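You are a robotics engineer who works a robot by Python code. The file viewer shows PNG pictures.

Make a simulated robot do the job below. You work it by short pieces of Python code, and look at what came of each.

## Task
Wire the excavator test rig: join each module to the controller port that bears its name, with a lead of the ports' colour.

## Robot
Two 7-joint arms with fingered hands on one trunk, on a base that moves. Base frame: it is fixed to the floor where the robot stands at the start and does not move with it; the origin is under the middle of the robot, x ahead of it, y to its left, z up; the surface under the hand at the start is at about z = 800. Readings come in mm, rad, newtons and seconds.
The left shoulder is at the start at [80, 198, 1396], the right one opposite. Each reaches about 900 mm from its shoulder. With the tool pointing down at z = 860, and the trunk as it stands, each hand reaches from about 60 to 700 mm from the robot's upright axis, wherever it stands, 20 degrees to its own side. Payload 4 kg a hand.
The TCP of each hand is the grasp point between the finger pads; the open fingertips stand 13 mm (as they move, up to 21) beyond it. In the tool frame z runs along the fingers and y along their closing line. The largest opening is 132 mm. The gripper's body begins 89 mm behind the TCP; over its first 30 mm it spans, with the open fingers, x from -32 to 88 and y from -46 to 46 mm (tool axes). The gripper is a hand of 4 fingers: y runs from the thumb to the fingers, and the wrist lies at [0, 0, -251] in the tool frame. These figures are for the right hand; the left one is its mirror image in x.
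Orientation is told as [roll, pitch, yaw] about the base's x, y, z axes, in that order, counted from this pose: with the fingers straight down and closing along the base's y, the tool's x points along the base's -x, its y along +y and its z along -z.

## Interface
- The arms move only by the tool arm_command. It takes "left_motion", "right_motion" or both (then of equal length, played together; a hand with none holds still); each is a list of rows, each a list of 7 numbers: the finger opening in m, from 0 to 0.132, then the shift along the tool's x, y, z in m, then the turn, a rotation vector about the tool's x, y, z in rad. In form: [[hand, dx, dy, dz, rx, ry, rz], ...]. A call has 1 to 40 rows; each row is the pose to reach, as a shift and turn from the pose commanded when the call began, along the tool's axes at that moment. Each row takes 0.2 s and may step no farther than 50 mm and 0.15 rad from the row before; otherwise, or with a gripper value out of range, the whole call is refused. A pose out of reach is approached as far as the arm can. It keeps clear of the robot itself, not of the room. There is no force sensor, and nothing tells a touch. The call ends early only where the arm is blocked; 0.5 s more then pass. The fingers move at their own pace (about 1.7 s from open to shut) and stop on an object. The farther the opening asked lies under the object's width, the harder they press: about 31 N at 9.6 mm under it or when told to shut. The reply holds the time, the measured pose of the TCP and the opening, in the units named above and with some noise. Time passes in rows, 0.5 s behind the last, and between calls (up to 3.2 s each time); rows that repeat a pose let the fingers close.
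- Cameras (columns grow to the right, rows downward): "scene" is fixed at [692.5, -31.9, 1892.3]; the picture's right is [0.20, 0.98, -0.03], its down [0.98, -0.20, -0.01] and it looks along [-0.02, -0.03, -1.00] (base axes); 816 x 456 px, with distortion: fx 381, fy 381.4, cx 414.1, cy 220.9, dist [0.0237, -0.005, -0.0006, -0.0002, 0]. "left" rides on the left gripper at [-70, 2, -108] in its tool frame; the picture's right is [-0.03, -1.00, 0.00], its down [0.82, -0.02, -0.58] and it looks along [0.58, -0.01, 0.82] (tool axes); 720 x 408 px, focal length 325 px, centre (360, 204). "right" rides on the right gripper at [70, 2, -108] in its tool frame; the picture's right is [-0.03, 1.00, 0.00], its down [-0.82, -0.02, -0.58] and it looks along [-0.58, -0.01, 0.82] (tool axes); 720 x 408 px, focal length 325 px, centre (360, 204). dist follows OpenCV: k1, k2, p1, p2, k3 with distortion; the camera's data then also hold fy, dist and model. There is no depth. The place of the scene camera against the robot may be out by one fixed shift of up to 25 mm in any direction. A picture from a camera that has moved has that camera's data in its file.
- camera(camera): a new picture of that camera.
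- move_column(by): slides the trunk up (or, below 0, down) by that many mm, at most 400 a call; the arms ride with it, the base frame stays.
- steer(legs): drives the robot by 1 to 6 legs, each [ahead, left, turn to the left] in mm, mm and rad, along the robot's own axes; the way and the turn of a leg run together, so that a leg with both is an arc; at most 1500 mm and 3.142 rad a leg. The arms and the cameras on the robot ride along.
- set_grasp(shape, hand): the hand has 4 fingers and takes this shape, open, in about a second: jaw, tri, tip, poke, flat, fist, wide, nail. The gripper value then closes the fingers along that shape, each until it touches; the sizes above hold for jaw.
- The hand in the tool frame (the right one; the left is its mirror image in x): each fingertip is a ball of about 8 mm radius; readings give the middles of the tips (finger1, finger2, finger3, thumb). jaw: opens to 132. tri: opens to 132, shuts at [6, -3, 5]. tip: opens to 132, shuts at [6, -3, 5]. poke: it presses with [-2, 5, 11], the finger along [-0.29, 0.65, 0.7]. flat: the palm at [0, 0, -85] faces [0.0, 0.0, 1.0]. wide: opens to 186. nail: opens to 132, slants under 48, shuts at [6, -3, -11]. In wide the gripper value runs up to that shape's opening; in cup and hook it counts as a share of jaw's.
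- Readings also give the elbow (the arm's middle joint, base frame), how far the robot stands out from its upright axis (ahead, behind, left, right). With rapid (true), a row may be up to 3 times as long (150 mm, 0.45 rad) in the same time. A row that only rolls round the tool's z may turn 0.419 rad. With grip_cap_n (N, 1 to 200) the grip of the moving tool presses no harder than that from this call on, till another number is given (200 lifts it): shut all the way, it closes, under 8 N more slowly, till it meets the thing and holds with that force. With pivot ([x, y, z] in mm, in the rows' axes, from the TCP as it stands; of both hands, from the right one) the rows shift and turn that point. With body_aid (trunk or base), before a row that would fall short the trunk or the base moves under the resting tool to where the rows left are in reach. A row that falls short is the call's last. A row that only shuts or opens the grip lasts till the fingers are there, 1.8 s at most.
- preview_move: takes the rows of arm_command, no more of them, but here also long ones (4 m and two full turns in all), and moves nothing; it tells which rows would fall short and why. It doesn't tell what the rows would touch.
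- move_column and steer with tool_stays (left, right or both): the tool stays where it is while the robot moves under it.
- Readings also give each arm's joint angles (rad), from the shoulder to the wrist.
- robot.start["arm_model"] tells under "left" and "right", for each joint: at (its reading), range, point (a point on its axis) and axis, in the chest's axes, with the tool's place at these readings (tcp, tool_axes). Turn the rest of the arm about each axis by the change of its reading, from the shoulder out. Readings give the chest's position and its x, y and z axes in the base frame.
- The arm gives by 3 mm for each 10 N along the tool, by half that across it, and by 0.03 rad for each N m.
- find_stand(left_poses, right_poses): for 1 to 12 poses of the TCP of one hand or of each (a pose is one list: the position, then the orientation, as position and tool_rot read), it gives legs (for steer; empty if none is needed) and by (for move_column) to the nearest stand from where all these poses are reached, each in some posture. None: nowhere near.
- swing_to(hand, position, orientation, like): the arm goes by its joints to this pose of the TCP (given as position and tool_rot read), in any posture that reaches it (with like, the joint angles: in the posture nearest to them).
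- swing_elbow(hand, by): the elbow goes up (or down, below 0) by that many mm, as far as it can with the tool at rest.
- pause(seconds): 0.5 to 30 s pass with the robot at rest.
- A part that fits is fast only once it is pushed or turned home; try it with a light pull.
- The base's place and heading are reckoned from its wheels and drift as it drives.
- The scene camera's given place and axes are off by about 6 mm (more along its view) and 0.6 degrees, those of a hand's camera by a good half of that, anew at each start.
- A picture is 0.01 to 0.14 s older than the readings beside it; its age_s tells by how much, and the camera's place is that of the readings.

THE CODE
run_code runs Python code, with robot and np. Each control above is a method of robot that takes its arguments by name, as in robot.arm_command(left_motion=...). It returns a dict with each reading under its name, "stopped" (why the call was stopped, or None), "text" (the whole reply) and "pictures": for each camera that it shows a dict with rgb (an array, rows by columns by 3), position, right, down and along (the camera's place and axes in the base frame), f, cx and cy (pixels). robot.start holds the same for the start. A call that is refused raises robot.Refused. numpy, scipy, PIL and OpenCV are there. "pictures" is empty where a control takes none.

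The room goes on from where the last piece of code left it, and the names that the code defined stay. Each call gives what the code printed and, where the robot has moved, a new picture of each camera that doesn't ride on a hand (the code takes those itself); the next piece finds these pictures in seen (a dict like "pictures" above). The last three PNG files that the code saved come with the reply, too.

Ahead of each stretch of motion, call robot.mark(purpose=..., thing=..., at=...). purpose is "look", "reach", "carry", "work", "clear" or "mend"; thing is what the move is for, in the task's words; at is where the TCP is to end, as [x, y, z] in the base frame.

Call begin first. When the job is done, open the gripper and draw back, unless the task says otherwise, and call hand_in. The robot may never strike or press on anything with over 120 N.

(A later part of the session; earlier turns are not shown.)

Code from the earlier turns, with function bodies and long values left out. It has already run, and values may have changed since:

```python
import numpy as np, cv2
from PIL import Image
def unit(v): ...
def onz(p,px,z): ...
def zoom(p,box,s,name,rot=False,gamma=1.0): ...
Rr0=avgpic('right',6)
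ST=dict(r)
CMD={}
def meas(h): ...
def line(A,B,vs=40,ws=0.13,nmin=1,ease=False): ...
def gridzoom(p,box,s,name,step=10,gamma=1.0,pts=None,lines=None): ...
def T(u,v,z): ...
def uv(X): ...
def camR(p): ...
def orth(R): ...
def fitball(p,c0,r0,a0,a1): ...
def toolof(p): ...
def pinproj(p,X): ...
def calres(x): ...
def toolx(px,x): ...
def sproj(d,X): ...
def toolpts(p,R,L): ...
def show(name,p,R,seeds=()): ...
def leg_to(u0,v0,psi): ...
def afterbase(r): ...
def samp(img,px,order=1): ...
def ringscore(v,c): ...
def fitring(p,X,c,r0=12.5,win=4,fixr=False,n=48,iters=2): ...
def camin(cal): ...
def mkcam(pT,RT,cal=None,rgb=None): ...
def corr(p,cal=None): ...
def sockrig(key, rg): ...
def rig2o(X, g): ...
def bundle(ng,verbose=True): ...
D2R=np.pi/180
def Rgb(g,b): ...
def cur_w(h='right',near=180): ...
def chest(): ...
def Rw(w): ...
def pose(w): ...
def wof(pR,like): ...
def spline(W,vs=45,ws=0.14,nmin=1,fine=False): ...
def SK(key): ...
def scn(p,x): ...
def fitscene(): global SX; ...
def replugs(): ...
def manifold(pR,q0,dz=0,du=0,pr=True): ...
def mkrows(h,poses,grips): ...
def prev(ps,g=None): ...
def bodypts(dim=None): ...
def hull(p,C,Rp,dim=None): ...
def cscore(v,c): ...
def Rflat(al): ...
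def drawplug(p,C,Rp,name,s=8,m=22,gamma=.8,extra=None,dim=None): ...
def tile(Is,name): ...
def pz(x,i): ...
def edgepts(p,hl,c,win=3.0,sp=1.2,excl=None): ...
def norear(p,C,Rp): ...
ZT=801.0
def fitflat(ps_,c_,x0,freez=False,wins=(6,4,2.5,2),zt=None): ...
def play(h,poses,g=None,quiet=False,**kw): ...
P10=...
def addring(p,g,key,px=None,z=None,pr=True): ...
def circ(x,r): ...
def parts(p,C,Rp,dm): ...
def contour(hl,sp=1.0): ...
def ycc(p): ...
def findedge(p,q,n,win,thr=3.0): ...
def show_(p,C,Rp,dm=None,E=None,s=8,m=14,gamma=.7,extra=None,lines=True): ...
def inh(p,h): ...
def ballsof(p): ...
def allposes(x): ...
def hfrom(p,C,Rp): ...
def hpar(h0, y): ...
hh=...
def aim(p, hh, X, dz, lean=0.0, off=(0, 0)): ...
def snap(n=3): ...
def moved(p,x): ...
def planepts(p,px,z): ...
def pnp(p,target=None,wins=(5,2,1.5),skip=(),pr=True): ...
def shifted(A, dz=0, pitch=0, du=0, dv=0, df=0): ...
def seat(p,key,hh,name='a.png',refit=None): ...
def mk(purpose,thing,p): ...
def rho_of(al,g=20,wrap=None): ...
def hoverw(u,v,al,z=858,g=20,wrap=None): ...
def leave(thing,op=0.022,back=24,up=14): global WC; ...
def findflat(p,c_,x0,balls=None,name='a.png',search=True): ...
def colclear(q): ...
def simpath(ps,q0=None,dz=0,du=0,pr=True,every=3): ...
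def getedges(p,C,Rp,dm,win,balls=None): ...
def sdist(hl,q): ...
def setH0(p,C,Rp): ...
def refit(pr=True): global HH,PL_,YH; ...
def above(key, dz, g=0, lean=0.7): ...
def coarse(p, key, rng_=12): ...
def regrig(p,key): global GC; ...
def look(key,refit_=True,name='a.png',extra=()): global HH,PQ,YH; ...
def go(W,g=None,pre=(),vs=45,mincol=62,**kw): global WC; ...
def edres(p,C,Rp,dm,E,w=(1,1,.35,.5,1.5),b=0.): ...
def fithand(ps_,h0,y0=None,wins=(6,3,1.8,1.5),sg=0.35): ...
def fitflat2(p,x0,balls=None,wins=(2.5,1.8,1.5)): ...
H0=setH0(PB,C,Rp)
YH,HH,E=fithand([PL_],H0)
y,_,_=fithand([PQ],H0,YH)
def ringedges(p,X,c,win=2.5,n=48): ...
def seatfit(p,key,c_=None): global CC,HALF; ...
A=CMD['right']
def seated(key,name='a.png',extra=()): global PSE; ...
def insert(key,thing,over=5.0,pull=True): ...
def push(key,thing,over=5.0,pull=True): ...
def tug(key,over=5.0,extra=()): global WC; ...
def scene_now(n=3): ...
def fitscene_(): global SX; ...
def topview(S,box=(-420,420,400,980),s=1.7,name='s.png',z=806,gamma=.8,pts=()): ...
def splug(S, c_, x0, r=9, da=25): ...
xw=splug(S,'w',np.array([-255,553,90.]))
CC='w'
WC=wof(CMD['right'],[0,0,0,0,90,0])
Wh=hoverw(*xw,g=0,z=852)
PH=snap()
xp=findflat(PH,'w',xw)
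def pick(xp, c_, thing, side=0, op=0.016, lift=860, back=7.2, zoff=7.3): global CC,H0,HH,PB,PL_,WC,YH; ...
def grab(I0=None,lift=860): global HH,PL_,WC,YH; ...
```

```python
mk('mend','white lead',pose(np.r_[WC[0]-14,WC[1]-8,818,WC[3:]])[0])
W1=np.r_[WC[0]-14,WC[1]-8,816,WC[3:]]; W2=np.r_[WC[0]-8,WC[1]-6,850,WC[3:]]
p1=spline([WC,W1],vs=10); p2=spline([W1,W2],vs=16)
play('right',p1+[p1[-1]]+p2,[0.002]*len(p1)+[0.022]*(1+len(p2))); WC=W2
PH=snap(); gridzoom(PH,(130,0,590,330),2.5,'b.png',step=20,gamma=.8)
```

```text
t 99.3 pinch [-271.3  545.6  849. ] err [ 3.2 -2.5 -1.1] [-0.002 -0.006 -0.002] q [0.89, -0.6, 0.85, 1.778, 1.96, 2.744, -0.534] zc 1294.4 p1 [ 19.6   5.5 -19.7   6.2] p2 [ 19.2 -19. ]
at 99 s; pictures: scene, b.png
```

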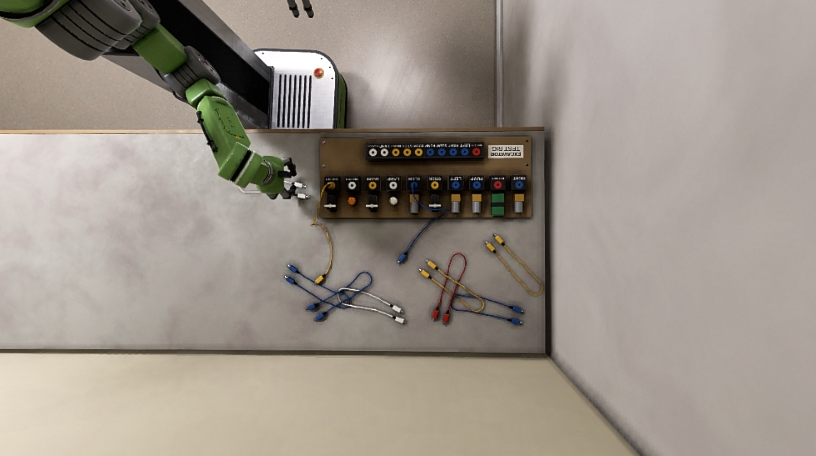

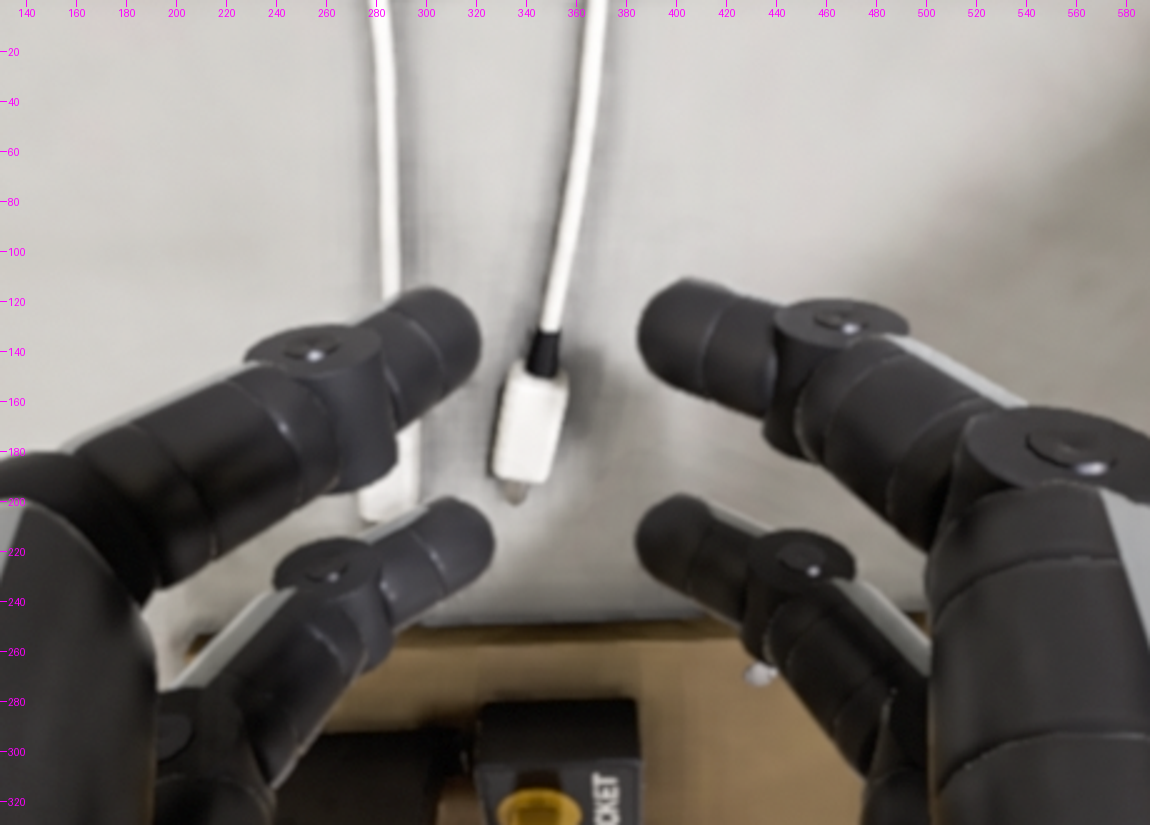

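```python
def pick(xp,c_,thing,side=0,op=0.016,lift=860,back=7.0,zoff=6.3,shift=2.6,purpose='reach'):
    # side: +1 if its twin lies on the picture's right (tool +y), -1 left, 0 none
    global WC,H0,HH,YH,PB,PL_,CC
    CC=c_; al=xp[2]; a=Rflat(al)[:,0]; pT,RT=meas('right'); CMD['right']=(np.r_[pT[:2],CMD['right'][0][2]],RT); WC=wof(CMD['right'],WC)
    pin=uv(T(xp[0],xp[1],0)-back*a); away=-side*uv(RT[:,1])
    rho=rho_of(al,WC[3],False); rho+=360*round((WC[5]-rho)/360)
    W1=np.r_[pin[:2],min(830,WC[2]-5),WC[3],0,rho]; W2=np.r_[pin[:2]+away[:2]*.5,ZT+13,WC[3],0,rho]; W3=np.r_[pin[:2]+away[:2]*shift,ZT+zoff,WC[3],0,rho]; W25=np.r_[W3[:2],ZT+10.5,W3[3:]]
    ps=spline([WC,W1],vs=16)+spline([W1,W2],vs=12); gs=[op if side else 0.018]*len(ps)+[0.0128 if side else 0.0148]*2; ps+=[pose(W25),pose(W3)]
    if not prev(ps): raise RuntimeError('no reach')
    mk(purpose,thing,ps[-1][0]); r=play('right',ps,gs); WC=W3
    if r['stopped']: raise RuntimeError('stopped')
    PB=snap(); pT,RT=PB['tool']; g=uv(pT+RT@np.array([-25.2,0,7.7])); x=np.array([g[0],g[1],al])
    x=fitflat([PB],c_,x,wins=(6,4,2.5,2))[0][:3]
    x,(C,Rp),E=fitflat2(PB,x,ballsof(PB)); H0=setH0(PB,C,Rp); f=PB['raw']['tips']
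    print('on table',x.round(1),'H0',H0[:3].round(1),np.degrees(H0[5]).round(1),'zfit',hfrom(PB,C,Rp)[2].round(1)); I0=show_(PB,C,Rp,None,E,s=5,m=16)
    if not(-27.3<H0[0]<-23 and abs(H0[1])<4.5 and abs(H0[5])<0.17) or uv(pT)[2]>816:
        I0.save('a.png'); raise RuntimeError('check the grasp')
    grab(I0,lift)
def grab(I0=None,lift=860):
    global WC,HH,YH,PL_
    W4=WC.copy(); W4[2]=lift; A=CMD['right']
    play('right',[A,A,A]+spline([WC,W4],vs=16),0.002); WC=W4
    PL_=snap(); YH,HH,E=fithand([PL_],H0); print('in hand',YH[:3].round(2),np.degrees(YH[3:]).round(1))
    tile(([I0] if I0 else [])+[show_(PL_,*inh(PL_,HH),None,E,s=5,m=16)],'a.png')
    f=PL_['raw']['tips']
    if f[1,1]-f[2,1]<16: raise RuntimeError('empty pinch')
def guess(p,tip_px,boot_px):
    A_=uv(onz(p,tip_px,ZT+5.5)); B_=uv(onz(p,boot_px,ZT+5.5)); m=(A_+B_)/2+(A_-B_)*0.02; return np.array([m[0],m[1],np.degrees(np.arctan2(*(A_-B_)[:2]))])
CC='w'; xp=findflat(PH,'w',guess(PH,(335,200),(349,131)),name='b.png')
pick(xp,'w','white lead',side=-1,lift=852,purpose='mend')
```

```text
plug [-270.   554.2   76. ] edges [106, 31, 21, 0, 6]
t 100.9 pinch [-278.2  551.4  809.5] err [-1.4  1.5  2.3] [0.002 0.004 0.004] q [0.901, -0.51, 0.621, 1.831, 2.129, 2.531, -0.131] zc 1296.9 p1 [ 14.    5.1 -13.9   4.8] p2 [ 14.3 -14.5]
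on table [-270.7  553.6   75.4] H0 [-25.5  -0.3   7.7] 0.4 zfit 8.0
t 102.6 pinch [-275.4  550.7  851.2] err [ 1.4  0.8 -0.7] [-0.     0.006  0.006] q [0.897, -0.614, 0.866, 1.775, 1.948, 2.747, -0.307] zc 1298.3 p1 [ 3.7  0.8 -5.4  2.7] p2 [ 6.4 -0.7]
in hand [-0.61 -1.05 -0.43] [ 0.3 -2.6  1.1]
Traceback (most recent call last):
  File "code60", line 31, in <module>
    pick(xp,'w','white lead',side=-1,lift=852,purpose='mend')
    ~~~~^^^^^^^^^^^^^^^^^^^^^^^^^^^^^^^^^^^^^^^^^^^^^^^^^^^^^
  File "code60", line 19, in pick
    grab(I0,lift)
    ~~~~^^^^^^^^^
  File "code60", line 27, in grab
    if f[1,1]-f[2,1]<16: raise RuntimeError('empty pinch')
                         ^^^^^^^^^^^^^^^^^^^^^^^^^^^^^^^^^
RuntimeError: empty pinch
at 103 s; pictures: scene, b.png, a.png
```

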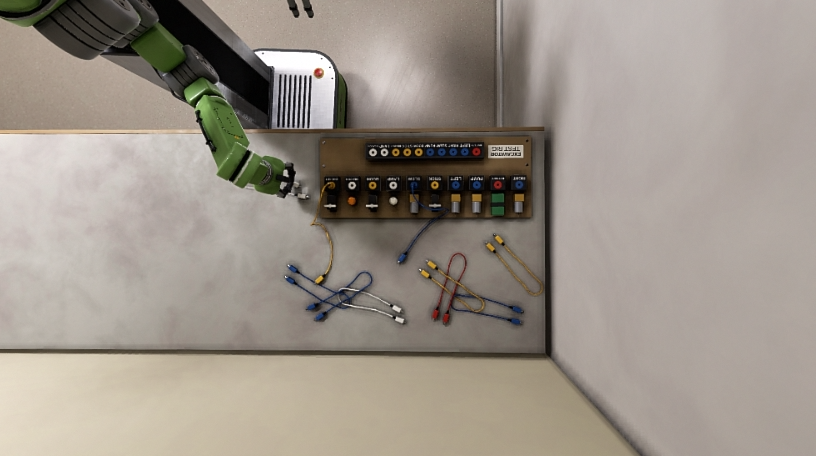

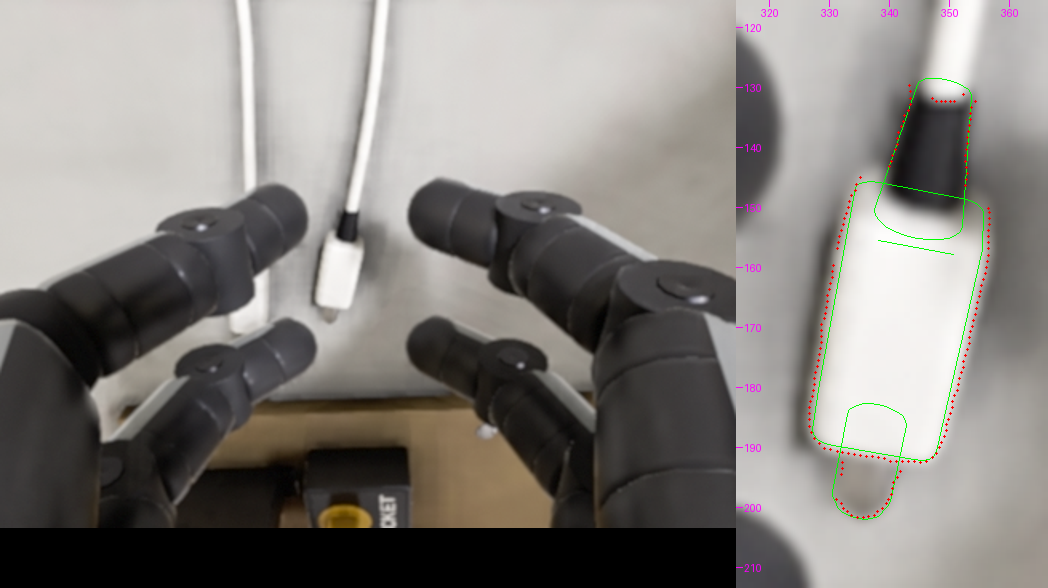

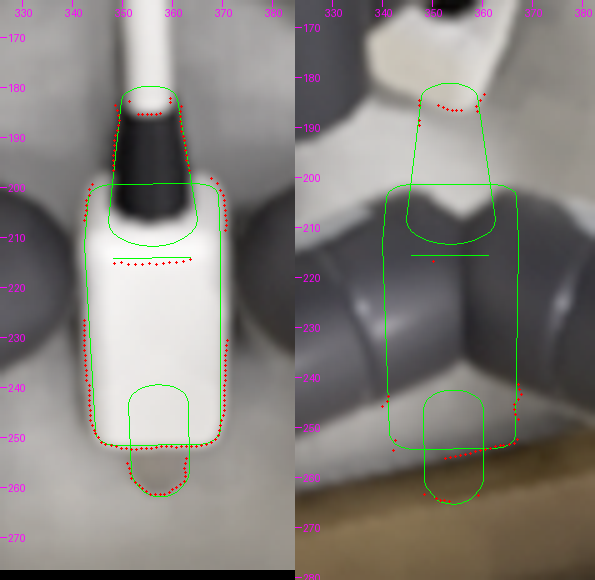

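```python
a=uv(Rflat(75.4)[:,0])
W1=np.r_[WC[:2]-a[:2]*10+[0,-9],816,WC[3:]]; W2=np.r_[W1[:2]+a[:2]*6,846,WC[3:]]; mk('mend','white lead',pose(W1)[0])
p1=spline([WC,W1],vs=10); p2=spline([W1,W2],vs=16)
play('right',p1+[p1[-1]]+p2,[0.002]*len(p1)+[0.022]*(1+len(p2))); WC=W2
PH=snap(); gridzoom(PH,(200,40,520,280),3,'b.png',step=20,gamma=.8)
```

```text
t 105.5 pinch [-281.6  541.8  846.1] err [-1.   1.9  0.2] [-0.     0.006  0.004] q [0.89, -0.642, 0.84, 1.806, 2.0, 2.688, -0.25] zc 1298.8 p1 [ 18.9   4.5 -20.8   5.9] p2 [ 19.4 -18.7]
at 105 s; pictures: scene, b.png
```

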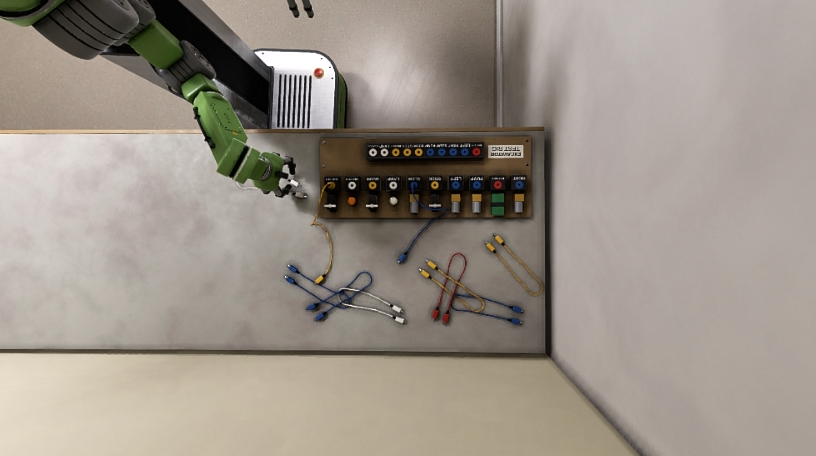

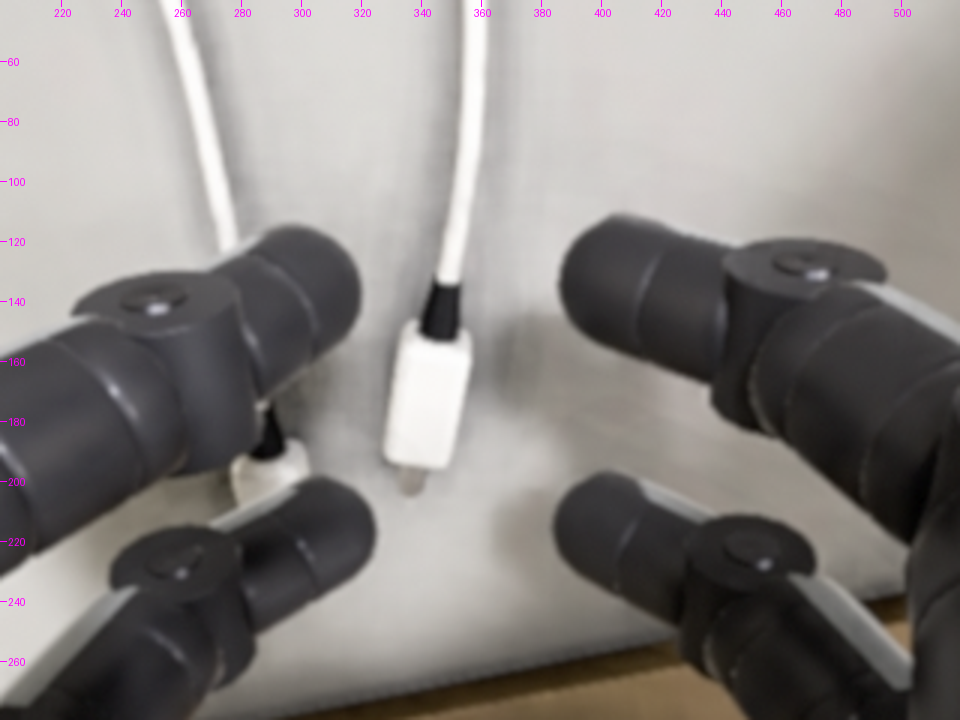

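```python
_grab=grab
def grab(I0=None,lift=860):
    global IB; IB=I0
xp=findflat(PH,'w',guess(PH,(336.5,203),(349,133)),name=None)
pick(xp,'w','white lead',side=0,back=6.2,zoff=6.8,purpose='mend')
A=CMD['right']; play('right',[A,A,A,A],0.0075); print(ST['right_fingertips'],ST['right_gripper_width'])
PG=snap(); y,hh,E=fithand([PG],H0,np.zeros(6)); print(y[:3],np.degrees(y[3:]))
tile([IB,show_(PG,*inh(PG,hh),None,E,s=5,m=16),gridzoom(PG,(290,100,430,280),3.3,None,step=0,gamma=.7)],'a.png')
```

```text
plug [-286.8  546.8   54.2] edges [59, 13, 7, 4, 0]
t 107.3 pinch [-291.5  542.4  809. ] err [ 0.3 -0.8  1.2] [-0.002 -0.001  0.001] q [0.904, -0.576, 0.62, 1.88, 2.171, 2.485, 0.279] zc 1300.1 p1 [ 14.    5.1 -13.9   4.2] p2 [ 13.2 -14.3]
on table [-281.1  548.3   61.1] H0 [-29.9   1.3   7.7] -6.9 zfit 7.6
Traceback (most recent call last):
  File "code62", line 6, in <module>
    pick(xp,'w','white lead',side=0,back=6.2,zoff=6.8,purpose='mend')
    ~~~~^^^^^^^^^^^^^^^^^^^^^^^^^^^^^^^^^^^^^^^^^^^^^^^^^^^^^^^^^^^^^
  File "code60", line 18, in pick
    I0.save('a.png'); raise RuntimeError('check the grasp')
                      ^^^^^^^^^^^^^^^^^^^^^^^^^^^^^^^^^^^^^
RuntimeError: check the grasp
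at 107 s; pictures: scene, a.png
```

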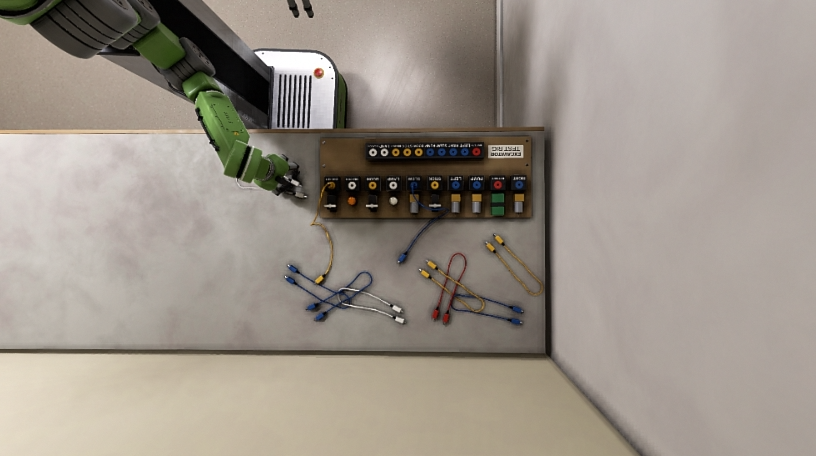

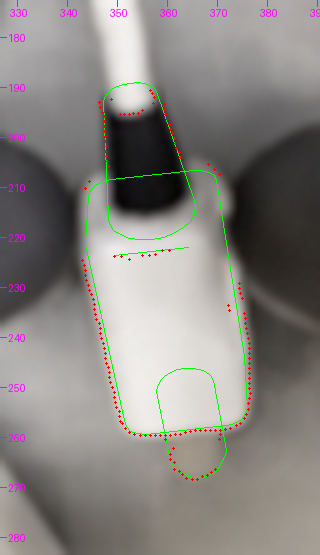

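```python
def readjust(x,back=6.2,zoff=6.8):
    global WC,PB,H0,IB
    al=x[2]; a=Rflat(al)[:,0]; pT,RT=meas('right'); CMD['right']=(np.r_[pT[:2],CMD['right'][0][2]],RT); WC=wof(CMD['right'],WC)
    pin=uv(T(x[0],x[1],0)-back*a); rho=rho_of(al,WC[3],False); rho+=360*round((WC[5]-rho)/360)
    W3=np.r_[pin[:2],ZT+zoff,WC[3],0,rho]; W0=WC.copy(); W0[2]=ZT+10; W1=W3.copy(); W1[2]=ZT+10
    ps=[pose(W0)]+spline([W0,W1],vs=5,ws=.1)+[pose(W3)]; play('right',ps,[0.018]*(len(ps)-1)+[0.0148]); WC=W3
    PB=snap(); x,(C,Rp),E=fitflat2(PB,fitflat([PB],CC,x,wins=(5,3,2))[0][:3],ballsof(PB)); H0=setH0(PB,C,Rp); IB=show_(PB,C,Rp,None,E,s=5,m=16)
    print('on table',x.round(1),'H0',H0[:3].round(1),np.degrees(H0[5]).round(1),[len(e) for e in E])
readjust(np.array([-281.1,548.3,61.1]))
if -26.5<H0[0]<-22:
    A=CMD['right']; play('right',[A,A,A,A],0.0075); print(ST['right_fingertips'],ST['right_gripper_width'])
    PG=snap(); y,hh,E=fithand([PG],H0,np.zeros(6)); print(y[:3],np.degrees(y[3:]))
    tile([IB,show_(PG,*inh(PG,hh),None,E,s=5,m=16),gridzoom(PG,(290,100,430,280),3.3,None,step=0,gamma=.7)],'a.png')
```

```text
t 108.6 pinch [-284.9  544.9  809.1] err [ 1.6 -0.3  1.3] [ 0.001 -0.    -0.002] q [0.899, -0.567, 0.641, 1.848, 2.173, 2.478, 0.168] zc 1300.0 p1 [ 13.6   4.8 -13.9   4.2] p2 [ 13.2 -14.3]
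on table [-279.7  548.2   62.6] H0 [-24.2  -0.4   7.7] -1.4 [79, 32, 13, 12, 6]
t 110.1 pinch [-285.1  544.7  809.1] err [ 1.4 -0.6  1.3] [ 0.001 -0.002 -0.   ] q [0.899, -0.569, 0.639, 1.85, 2.175, 2.477, 0.169] zc 1300.0 p1 [ 10.8   4.8 -11.2   4.7] p2 [ 5.6 -8.3]
[[18.1, 5.6, 3.0], [-18.3, 10.8, 4.8], [-18.0, -11.2, 4.7], [18.1, -8.3, 4.0]] 7.1
[-0.169 -0.012 -0.136] [-0.358  2.829  0.717]
at 110 s; pictures: scene, a.png
```

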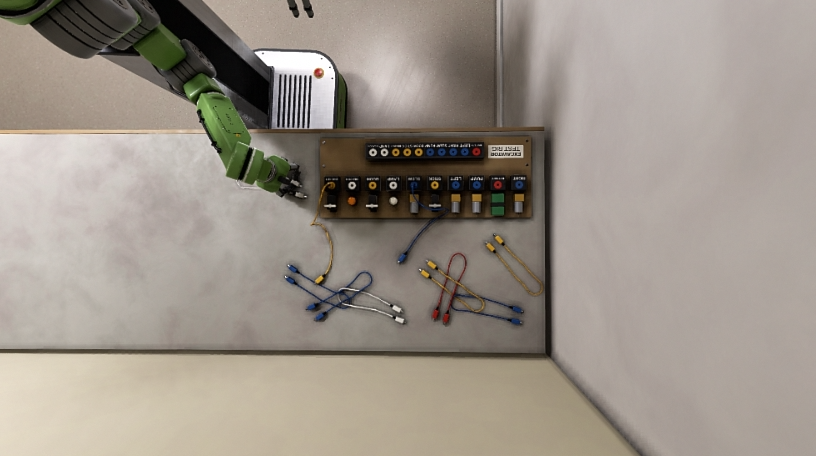

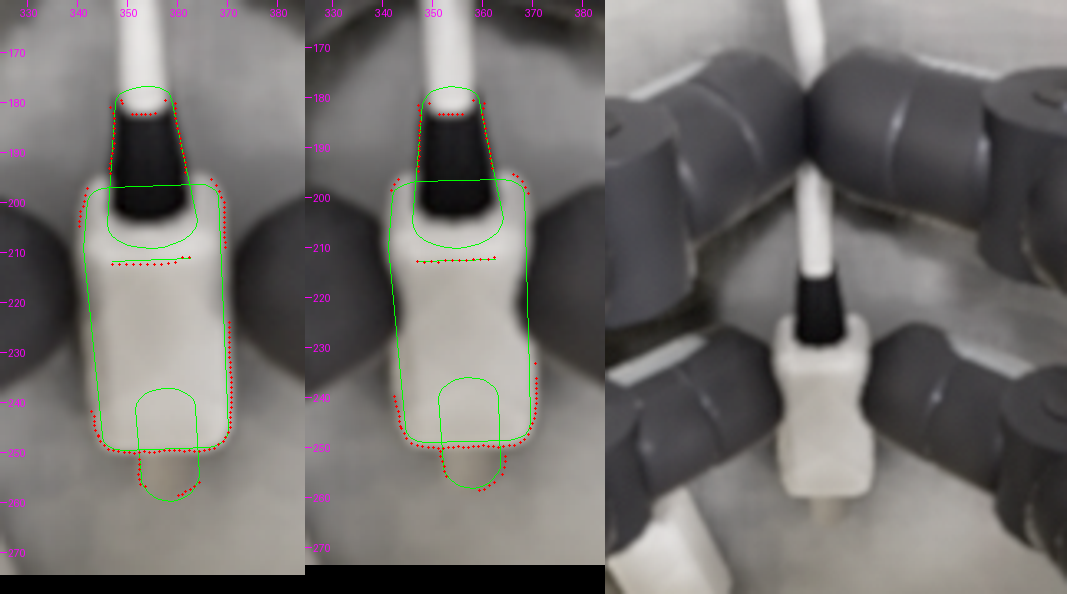

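```python
def lift_(lift=852,I0=None):
    global WC,HH,YH,PL_
    W4=WC.copy(); W4[2]=lift
    play('right',spline([WC,W4],vs=14)); WC=W4
    PL_=snap(); YH,HH,E=fithand([PL_],H0,np.zeros(6)); print('in hand',YH[:3].round(2),np.degrees(YH[3:]).round(1),[len(e) for e in E],ST['right_gripper_width'])
    tile(([I0] if I0 else [])+[show_(PL_,*inh(PL_,HH),None,E,s=5,m=16),gridzoom(PL_,(290,100,430,280),3.3,None,step=0,gamma=.7)],'a.png')
    f=PL_['raw']['tips']
    if f[1,1]-f[2,1]<16: raise RuntimeError('empty pinch')
lift_(852,IB)
```

```text
t 111.6 pinch [-286.2  543.8  852.2] err [ 0.3 -1.5  0.2] [ 0.001 -0.001 -0.   ] q [0.901, -0.667, 0.859, 1.817, 2.004, 2.686, -0.002] zc 1300.0 p1 [ 13.4   6.6 -13.5   4.4] p2 [ 12.1 -11.6]
in hand [0.03 1.   0.07] [ 0.5 -2.6 -1.9] [55, 34, 6, 12, 6] 7.7
at 112 s; pictures: scene, a.png
```

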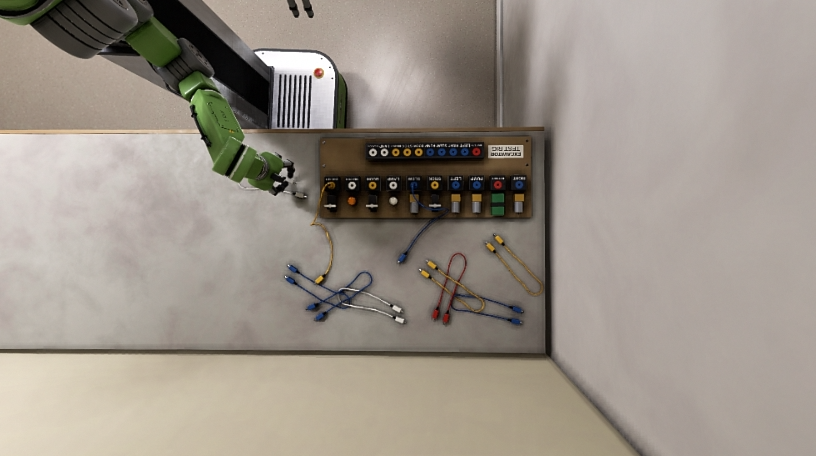

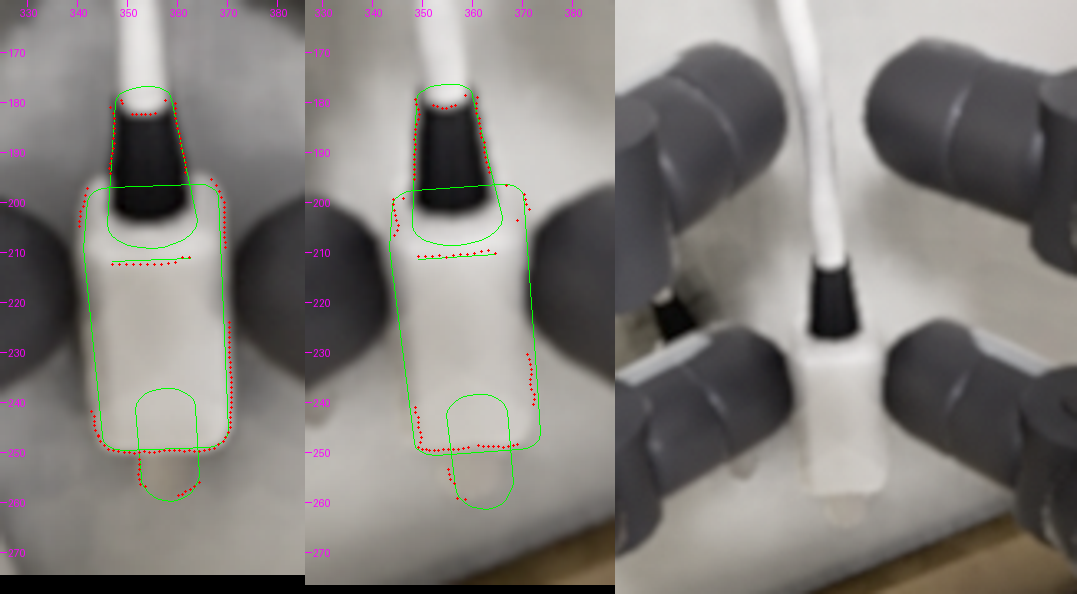

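```python
A=CMD['right']; play('right',[A,A,A],0.002,grip_cap_n=12)
PL_=snap(); YH,HH,E=fithand([PL_],H0,YH); print(YH[:3].round(2),np.degrees(YH[3:]).round(1),[len(e) for e in E],ST['right_gripper_width'])
tile([show_(PL_,*inh(PL_,HH),None,E,s=5,m=16),gridzoom(PL_,(290,100,430,280),3.3,None,step=0,gamma=.7)],'a.png')
key=('m','BEACON'); print(WC,above(key,12))
Wv=[[-245,515,860,0,3,-85],[-185,490,872,-5,20,-50],[-125,505,890,-3,62,-14],above(key,12)]
ps=spline([WC]+Wv,ws=.146); print(len(ps),simpath(ps,pr=False)[1:])
```

```text
t 113.0 pinch [-286.2  543.8  852.1] err [ 0.3 -1.5  0.1] [ 0.001 -0.001 -0.   ] q [0.901, -0.667, 0.859, 1.817, 2.004, 2.686, -0.002] zc 1300.0 p1 [10.6  5.  -9.8  5.4] p2 [ 7.  -4.2]
[-0.33  0.81 -0.2 ] [ 0.1 -9.  -0.4] [42, 38, 7, 12, 6] 0.3
[-286.528  545.304  852.       0.       0.    -118.9  ] [-109.713  555.371  871.436    0.      98.33     0.   ]
21 (np.int64(0), np.float64(35.738914033838086), np.float64(998.6237571234581))
at 113 s; pictures: scene, a.png
```

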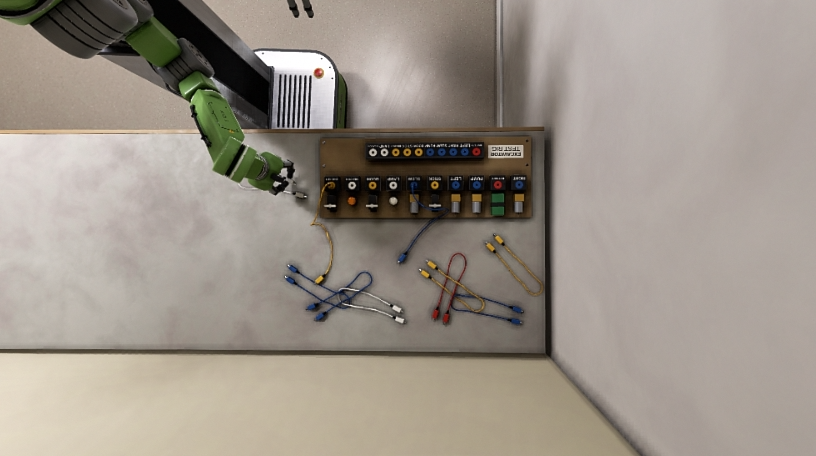

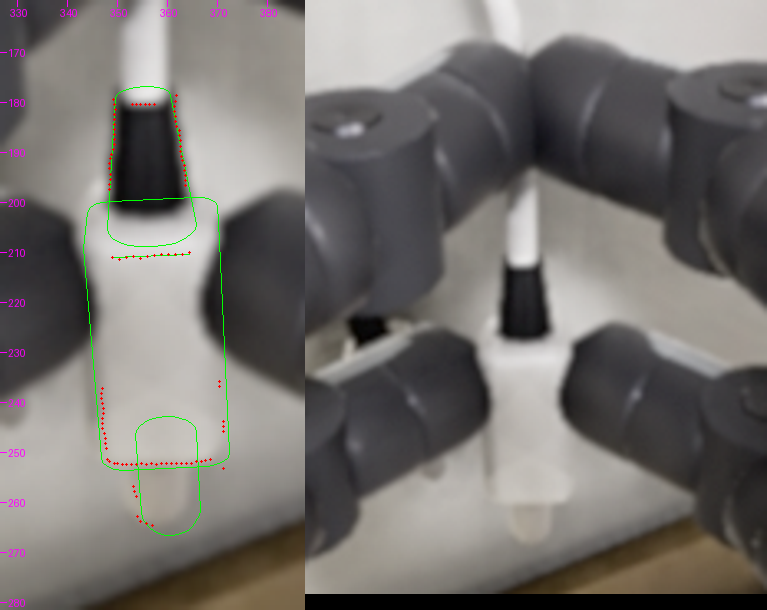

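```python
YH[4]=-6*D2R; YH[[0,2]]=[-0.1,-0.1]; HH=hpar(H0,YH)
Wf=above(key,14,g=12,lean=2.5); print(Wf); best=[]
for a in (-170,-140,-110):
  for v1 in (500,515):
    for b in (20,35):
        Wv=[[-235,525,858,0,2,-90],[a-20,v1,865,-5,b*.6,-55],[a+20,v1,872,0,b+25,-18],Wf]
        ps=spline([WC]+Wv,ws=.146); r_=simpath(ps,pr=False); best.append((round(r_[2]),int(r_[1]),len(ps),a,v1,b))
print(best)
```

```text
[-110.038  555.951  873.248   12.      93.499    0.   ]
[(42, 0, 22, -170, 500, 20), (40, 0, 21, -170, 500, 35), (46, 0, 22, -170, 515, 20), (43, 0, 21, -170, 515, 35), (52, 0, 22, -140, 500, 20), (49, 0, 21, -140, 500, 35), (54, 0, 22, -140, 515, 20), (52, 0, 21, -140, 515, 35), (54, 0, 22, -110, 500, 20), (53, 0, 21, -110, 500, 35), (55, 0, 22, -110, 515, 20), (55, 0, 21, -110, 515, 35)]
at 113 s; pictures: none, as the robot has not moved
```

```python
mk('carry','white lead, to the BEACON module',pose(Wf)[0])
go([[-235,520,858,0,2,-90],[-160,497,865,-5,12,-55],[-118,503,874,0,45,-18],Wf],mincol=50)
e=look(key)
```

```text
t 118.1 pinch [-108.6  556.7  872.7] err [ 1.4  0.7 -0.5] [ 0.008  0.002 -0.002] q [-0.122, -0.4, 0.607, 1.1, 0.934, 1.758, -0.272] zc 1301.9 p1 [10.6  5.  -9.8  5.4] p2 [ 7.  -4.2]
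pnp d [-0.15 -1.09  0.32] rot [ 0.     0.002 -0.   ] {'mBEACON': (48, np.float64(0.02)), 'mSLEW': (38, np.float64(-0.03)), 'mSTICK': (23, np.float64(0.04))} med 0.07
refit [-0.11  0.82 -0.02] [ 0.3 -9.  -0.4] tip moves [ 0.03 -0.01 -1.31]
tip-socket [ 1.18 -0.35 13.81] axis [-2.4 -2. ]
at 118 s; pictures: scene, a.png
```

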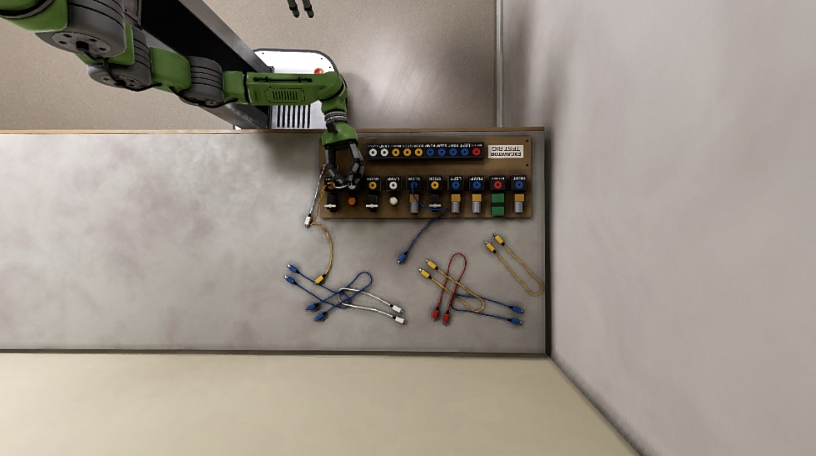

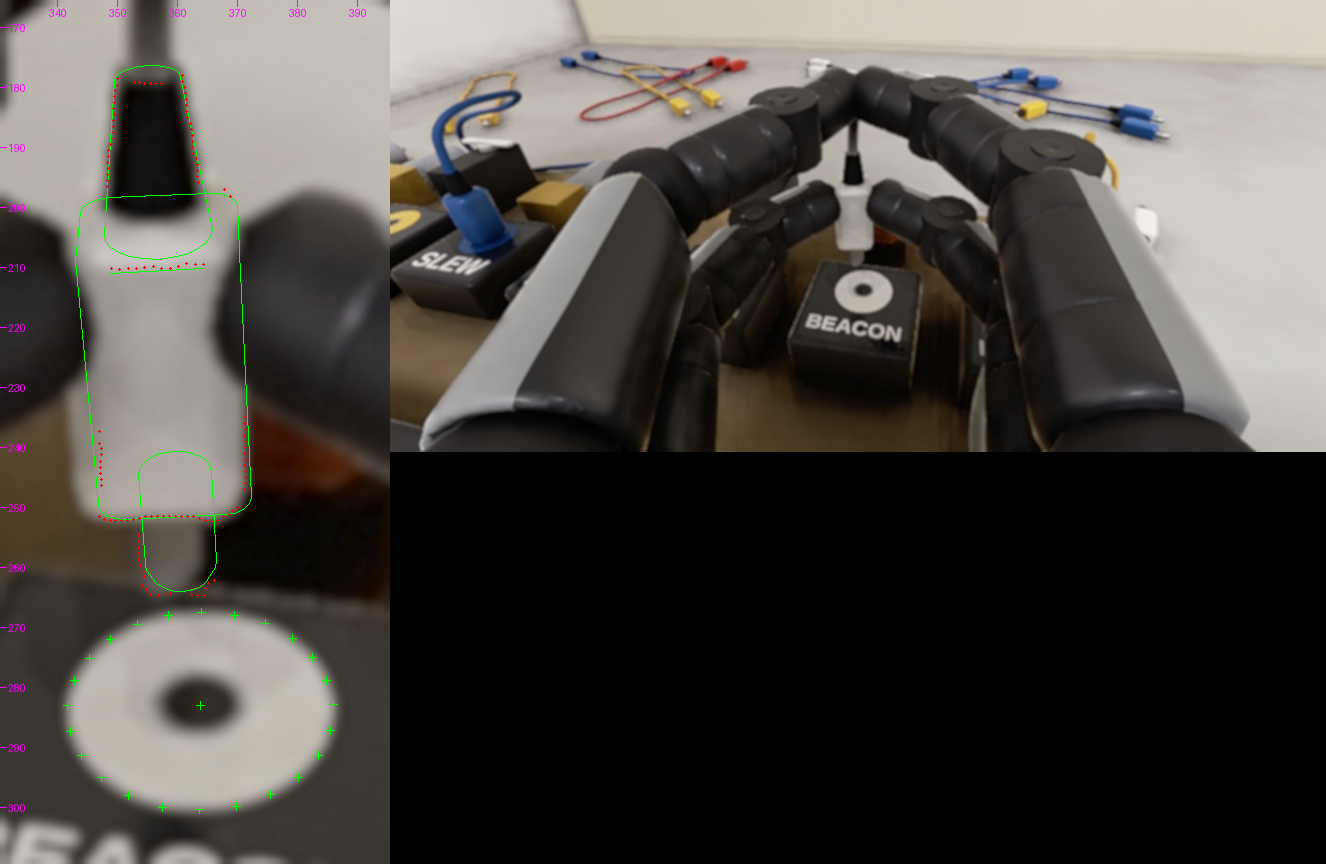

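```python
_getedges=getedges
def getedges(p,C,Rp,dm,win,balls=None):
    E=_getedges(p,C,Rp,dm,win,balls)
    if CC=='w':
        body=parts(p,C,Rp,dm)[0]; ax=unit(np.diff(pinproj(p,np.array([C,C+Rp[:,0]])),axis=0)[0])
        free=lambda q: balls is None or all(np.linalg.norm(q-b)>r_ for b,r_ in balls)
        e=edgepts(p,body,'w',max(win,2.5),sp=1.0,excl=lambda q,n:(n@ax<-0.45) or not free(q)); e=e[e[:,2]>18]
        if len(e)>30: E[0]=np.c_[e[:,:2],np.ones(len(e))]
    return E
y,hh,E=fithand([PQ],H0,YH,wins=(5,3,1.8,1.5)); print(y[:3],np.degrees(y[3:]),[len(e) for e in E])
x,(C,Rp),E0=fitflat2(PB,[-279.7,548.2,62.6],ballsof(PB)); H0b=setH0(PB,C,Rp); print(H0,H0b)
y2,hh2,E=fithand([PQ],H0b,y,wins=(3,1.8,1.5)); print(y2[:3],np.degrees(y2[3:]))
tile([show_(PB,C,Rp,None,E0,s=6,m=8),show_(PQ,*inh(PQ,hh2),None,E,s=6,m=8)],'a.png')
```

```text
[0.101 0.37  0.174] [-0.175 -4.821  1.713] [55, 36, 12, 12, 6]
[-24.171  -0.38    7.7     0.      0.     -0.024] [-24.164  -0.467   7.7     0.      0.     -0.021]
[0.096 0.44  0.173] [-0.189 -4.861  1.552]
at 118 s; pictures: a.png
```

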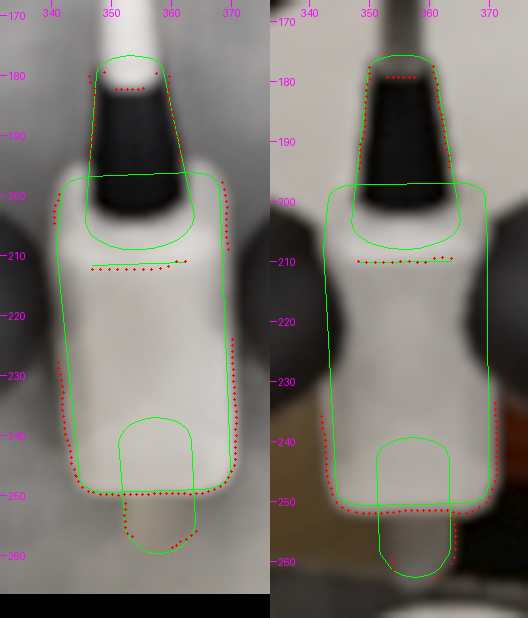

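```python
H0=H0b; YH=y2.copy(); YH[4]=-5.3*D2R; HH=hpar(H0,YH)
def insert(key,thing,over=5.0,pull=True,lean=0.7):
    play('right',line(CMD['right'],aim(PQ,HH,SK(key),2.5,lean=lean),vs=7,ws=0.03))
    push(key,thing,over,pull)
insert(key,'white plug into the BEACON module',lean=1.8)
```

```text
t 119.2 pinch [-111.4  555.4  861.2] err [ 1.2 -0.6 -0.5] [ 0.004 -0.001  0.001] q [-0.122, -0.384, 0.583, 1.072, 0.927, 1.765, -0.239] zc 1301.9 p1 [10.6  5.  -9.8  5.4] p2 [ 7.  -4.2]
pnp d [-0.31  0.33  0.67] rot [-0.001  0.001  0.001] {'mBEACON': (38, np.float64(-0.02)), 'mLAMP': (23, np.float64(0.11)), 'mSLEW': (35, np.float64(-0.08))} med 0.09
tip-socket [-0.25 -0.03  2.88] axis [-0.3 -1.9]
t 120.6 pinch [-112.2  553.5  848.7] err [ 0.1 -2.7  4. ] [0.007 0.013 0.002] q [-0.126, -0.351, 0.557, 1.031, 0.93, 1.768, -0.208] zc 1300.8 p1 [10.6  5.  -9.8  5.4] p2 [ 7.  -4.2]
hand: tip if no slip [-1.56 -3.24 -8.41]  boot 0.12 front 1.20 rings 3
t 122.3 pinch [-111.   555.3  853. ] err [ 1.4 -0.8 -1.1] [ 0.007  0.001 -0.002] q [-0.124, -0.37, 0.572, 1.058, 0.942, 1.761, -0.23] zc 1301.8 p1 [ 13.4   6.1 -12.    5.4] p2 [ 8.1 -4.7]
hand: tip if no slip [-0.37 -1.23 -4.89]  boot 1.68 front 2.45 rings 3
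at 123 s; pictures: scene, a.png
```

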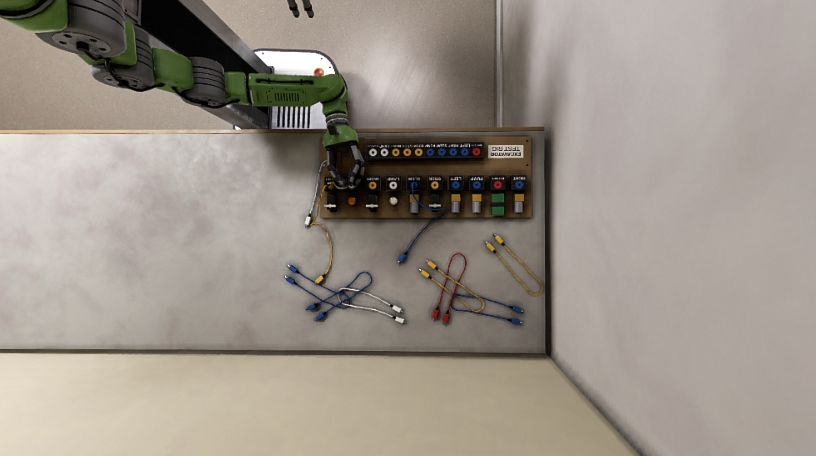

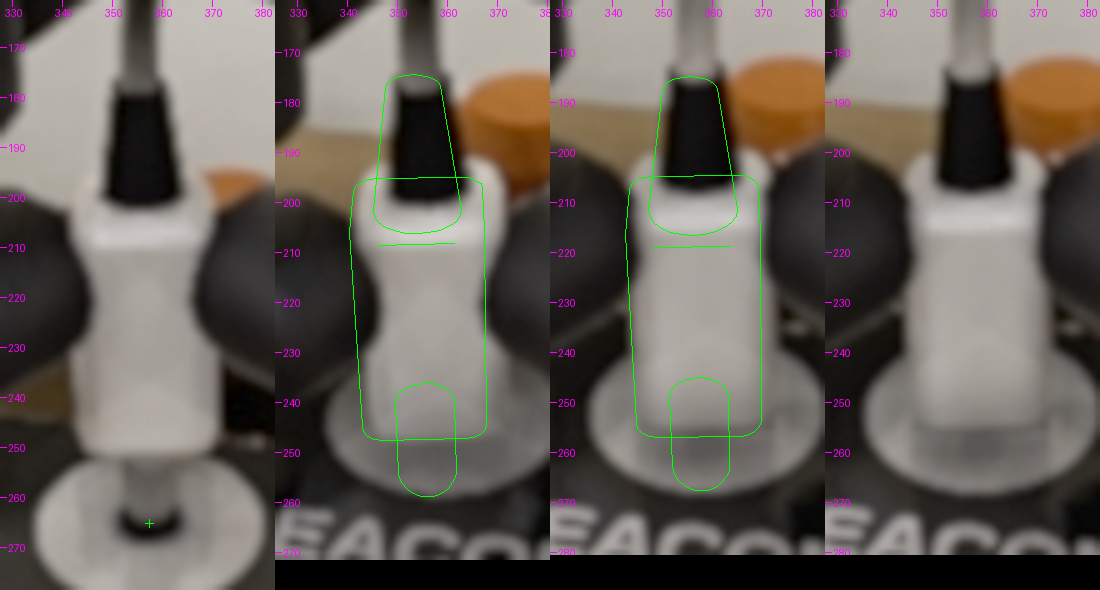

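```python
play('right',leave('white plug in the BEACON module',back=26,up=22),0.022,grip_cap_n=12)
PA=snap(); S=scene_now(6); I=topview(S,(-330,420,420,980),1.9,None); I.save('s.png')
I1=gridzoom(P10,(370,75,620,150),6,None,step=0,gamma=.8); I2=gridzoom(Rr0,(250,300,420,390),8,None,step=0,gamma=.8)
J=Image.new('RGB',(1500,I1.height+I2.height)); J.paste(I1,(0,0)); J.paste(I2.rotate(180),(0,I1.height)); J.save('b.png')
zoom(PA,(0,0,720,408),1.6,'a.png',gamma=.75)
```

```text
t 124.6 pinch [-116.4  530.1  875.5] err [ 1.4 -0.5 -0.7] [0.003 0.003 0.001] q [-0.215, -0.443, 0.642, 1.145, 0.951, 1.866, -0.368] zc 1301.9 p1 [ 19.3   5.7 -18.9   4.4] p2 [ 18.5 -19.3]
at 125 s; pictures: scene, s.png, b.png, a.png
```

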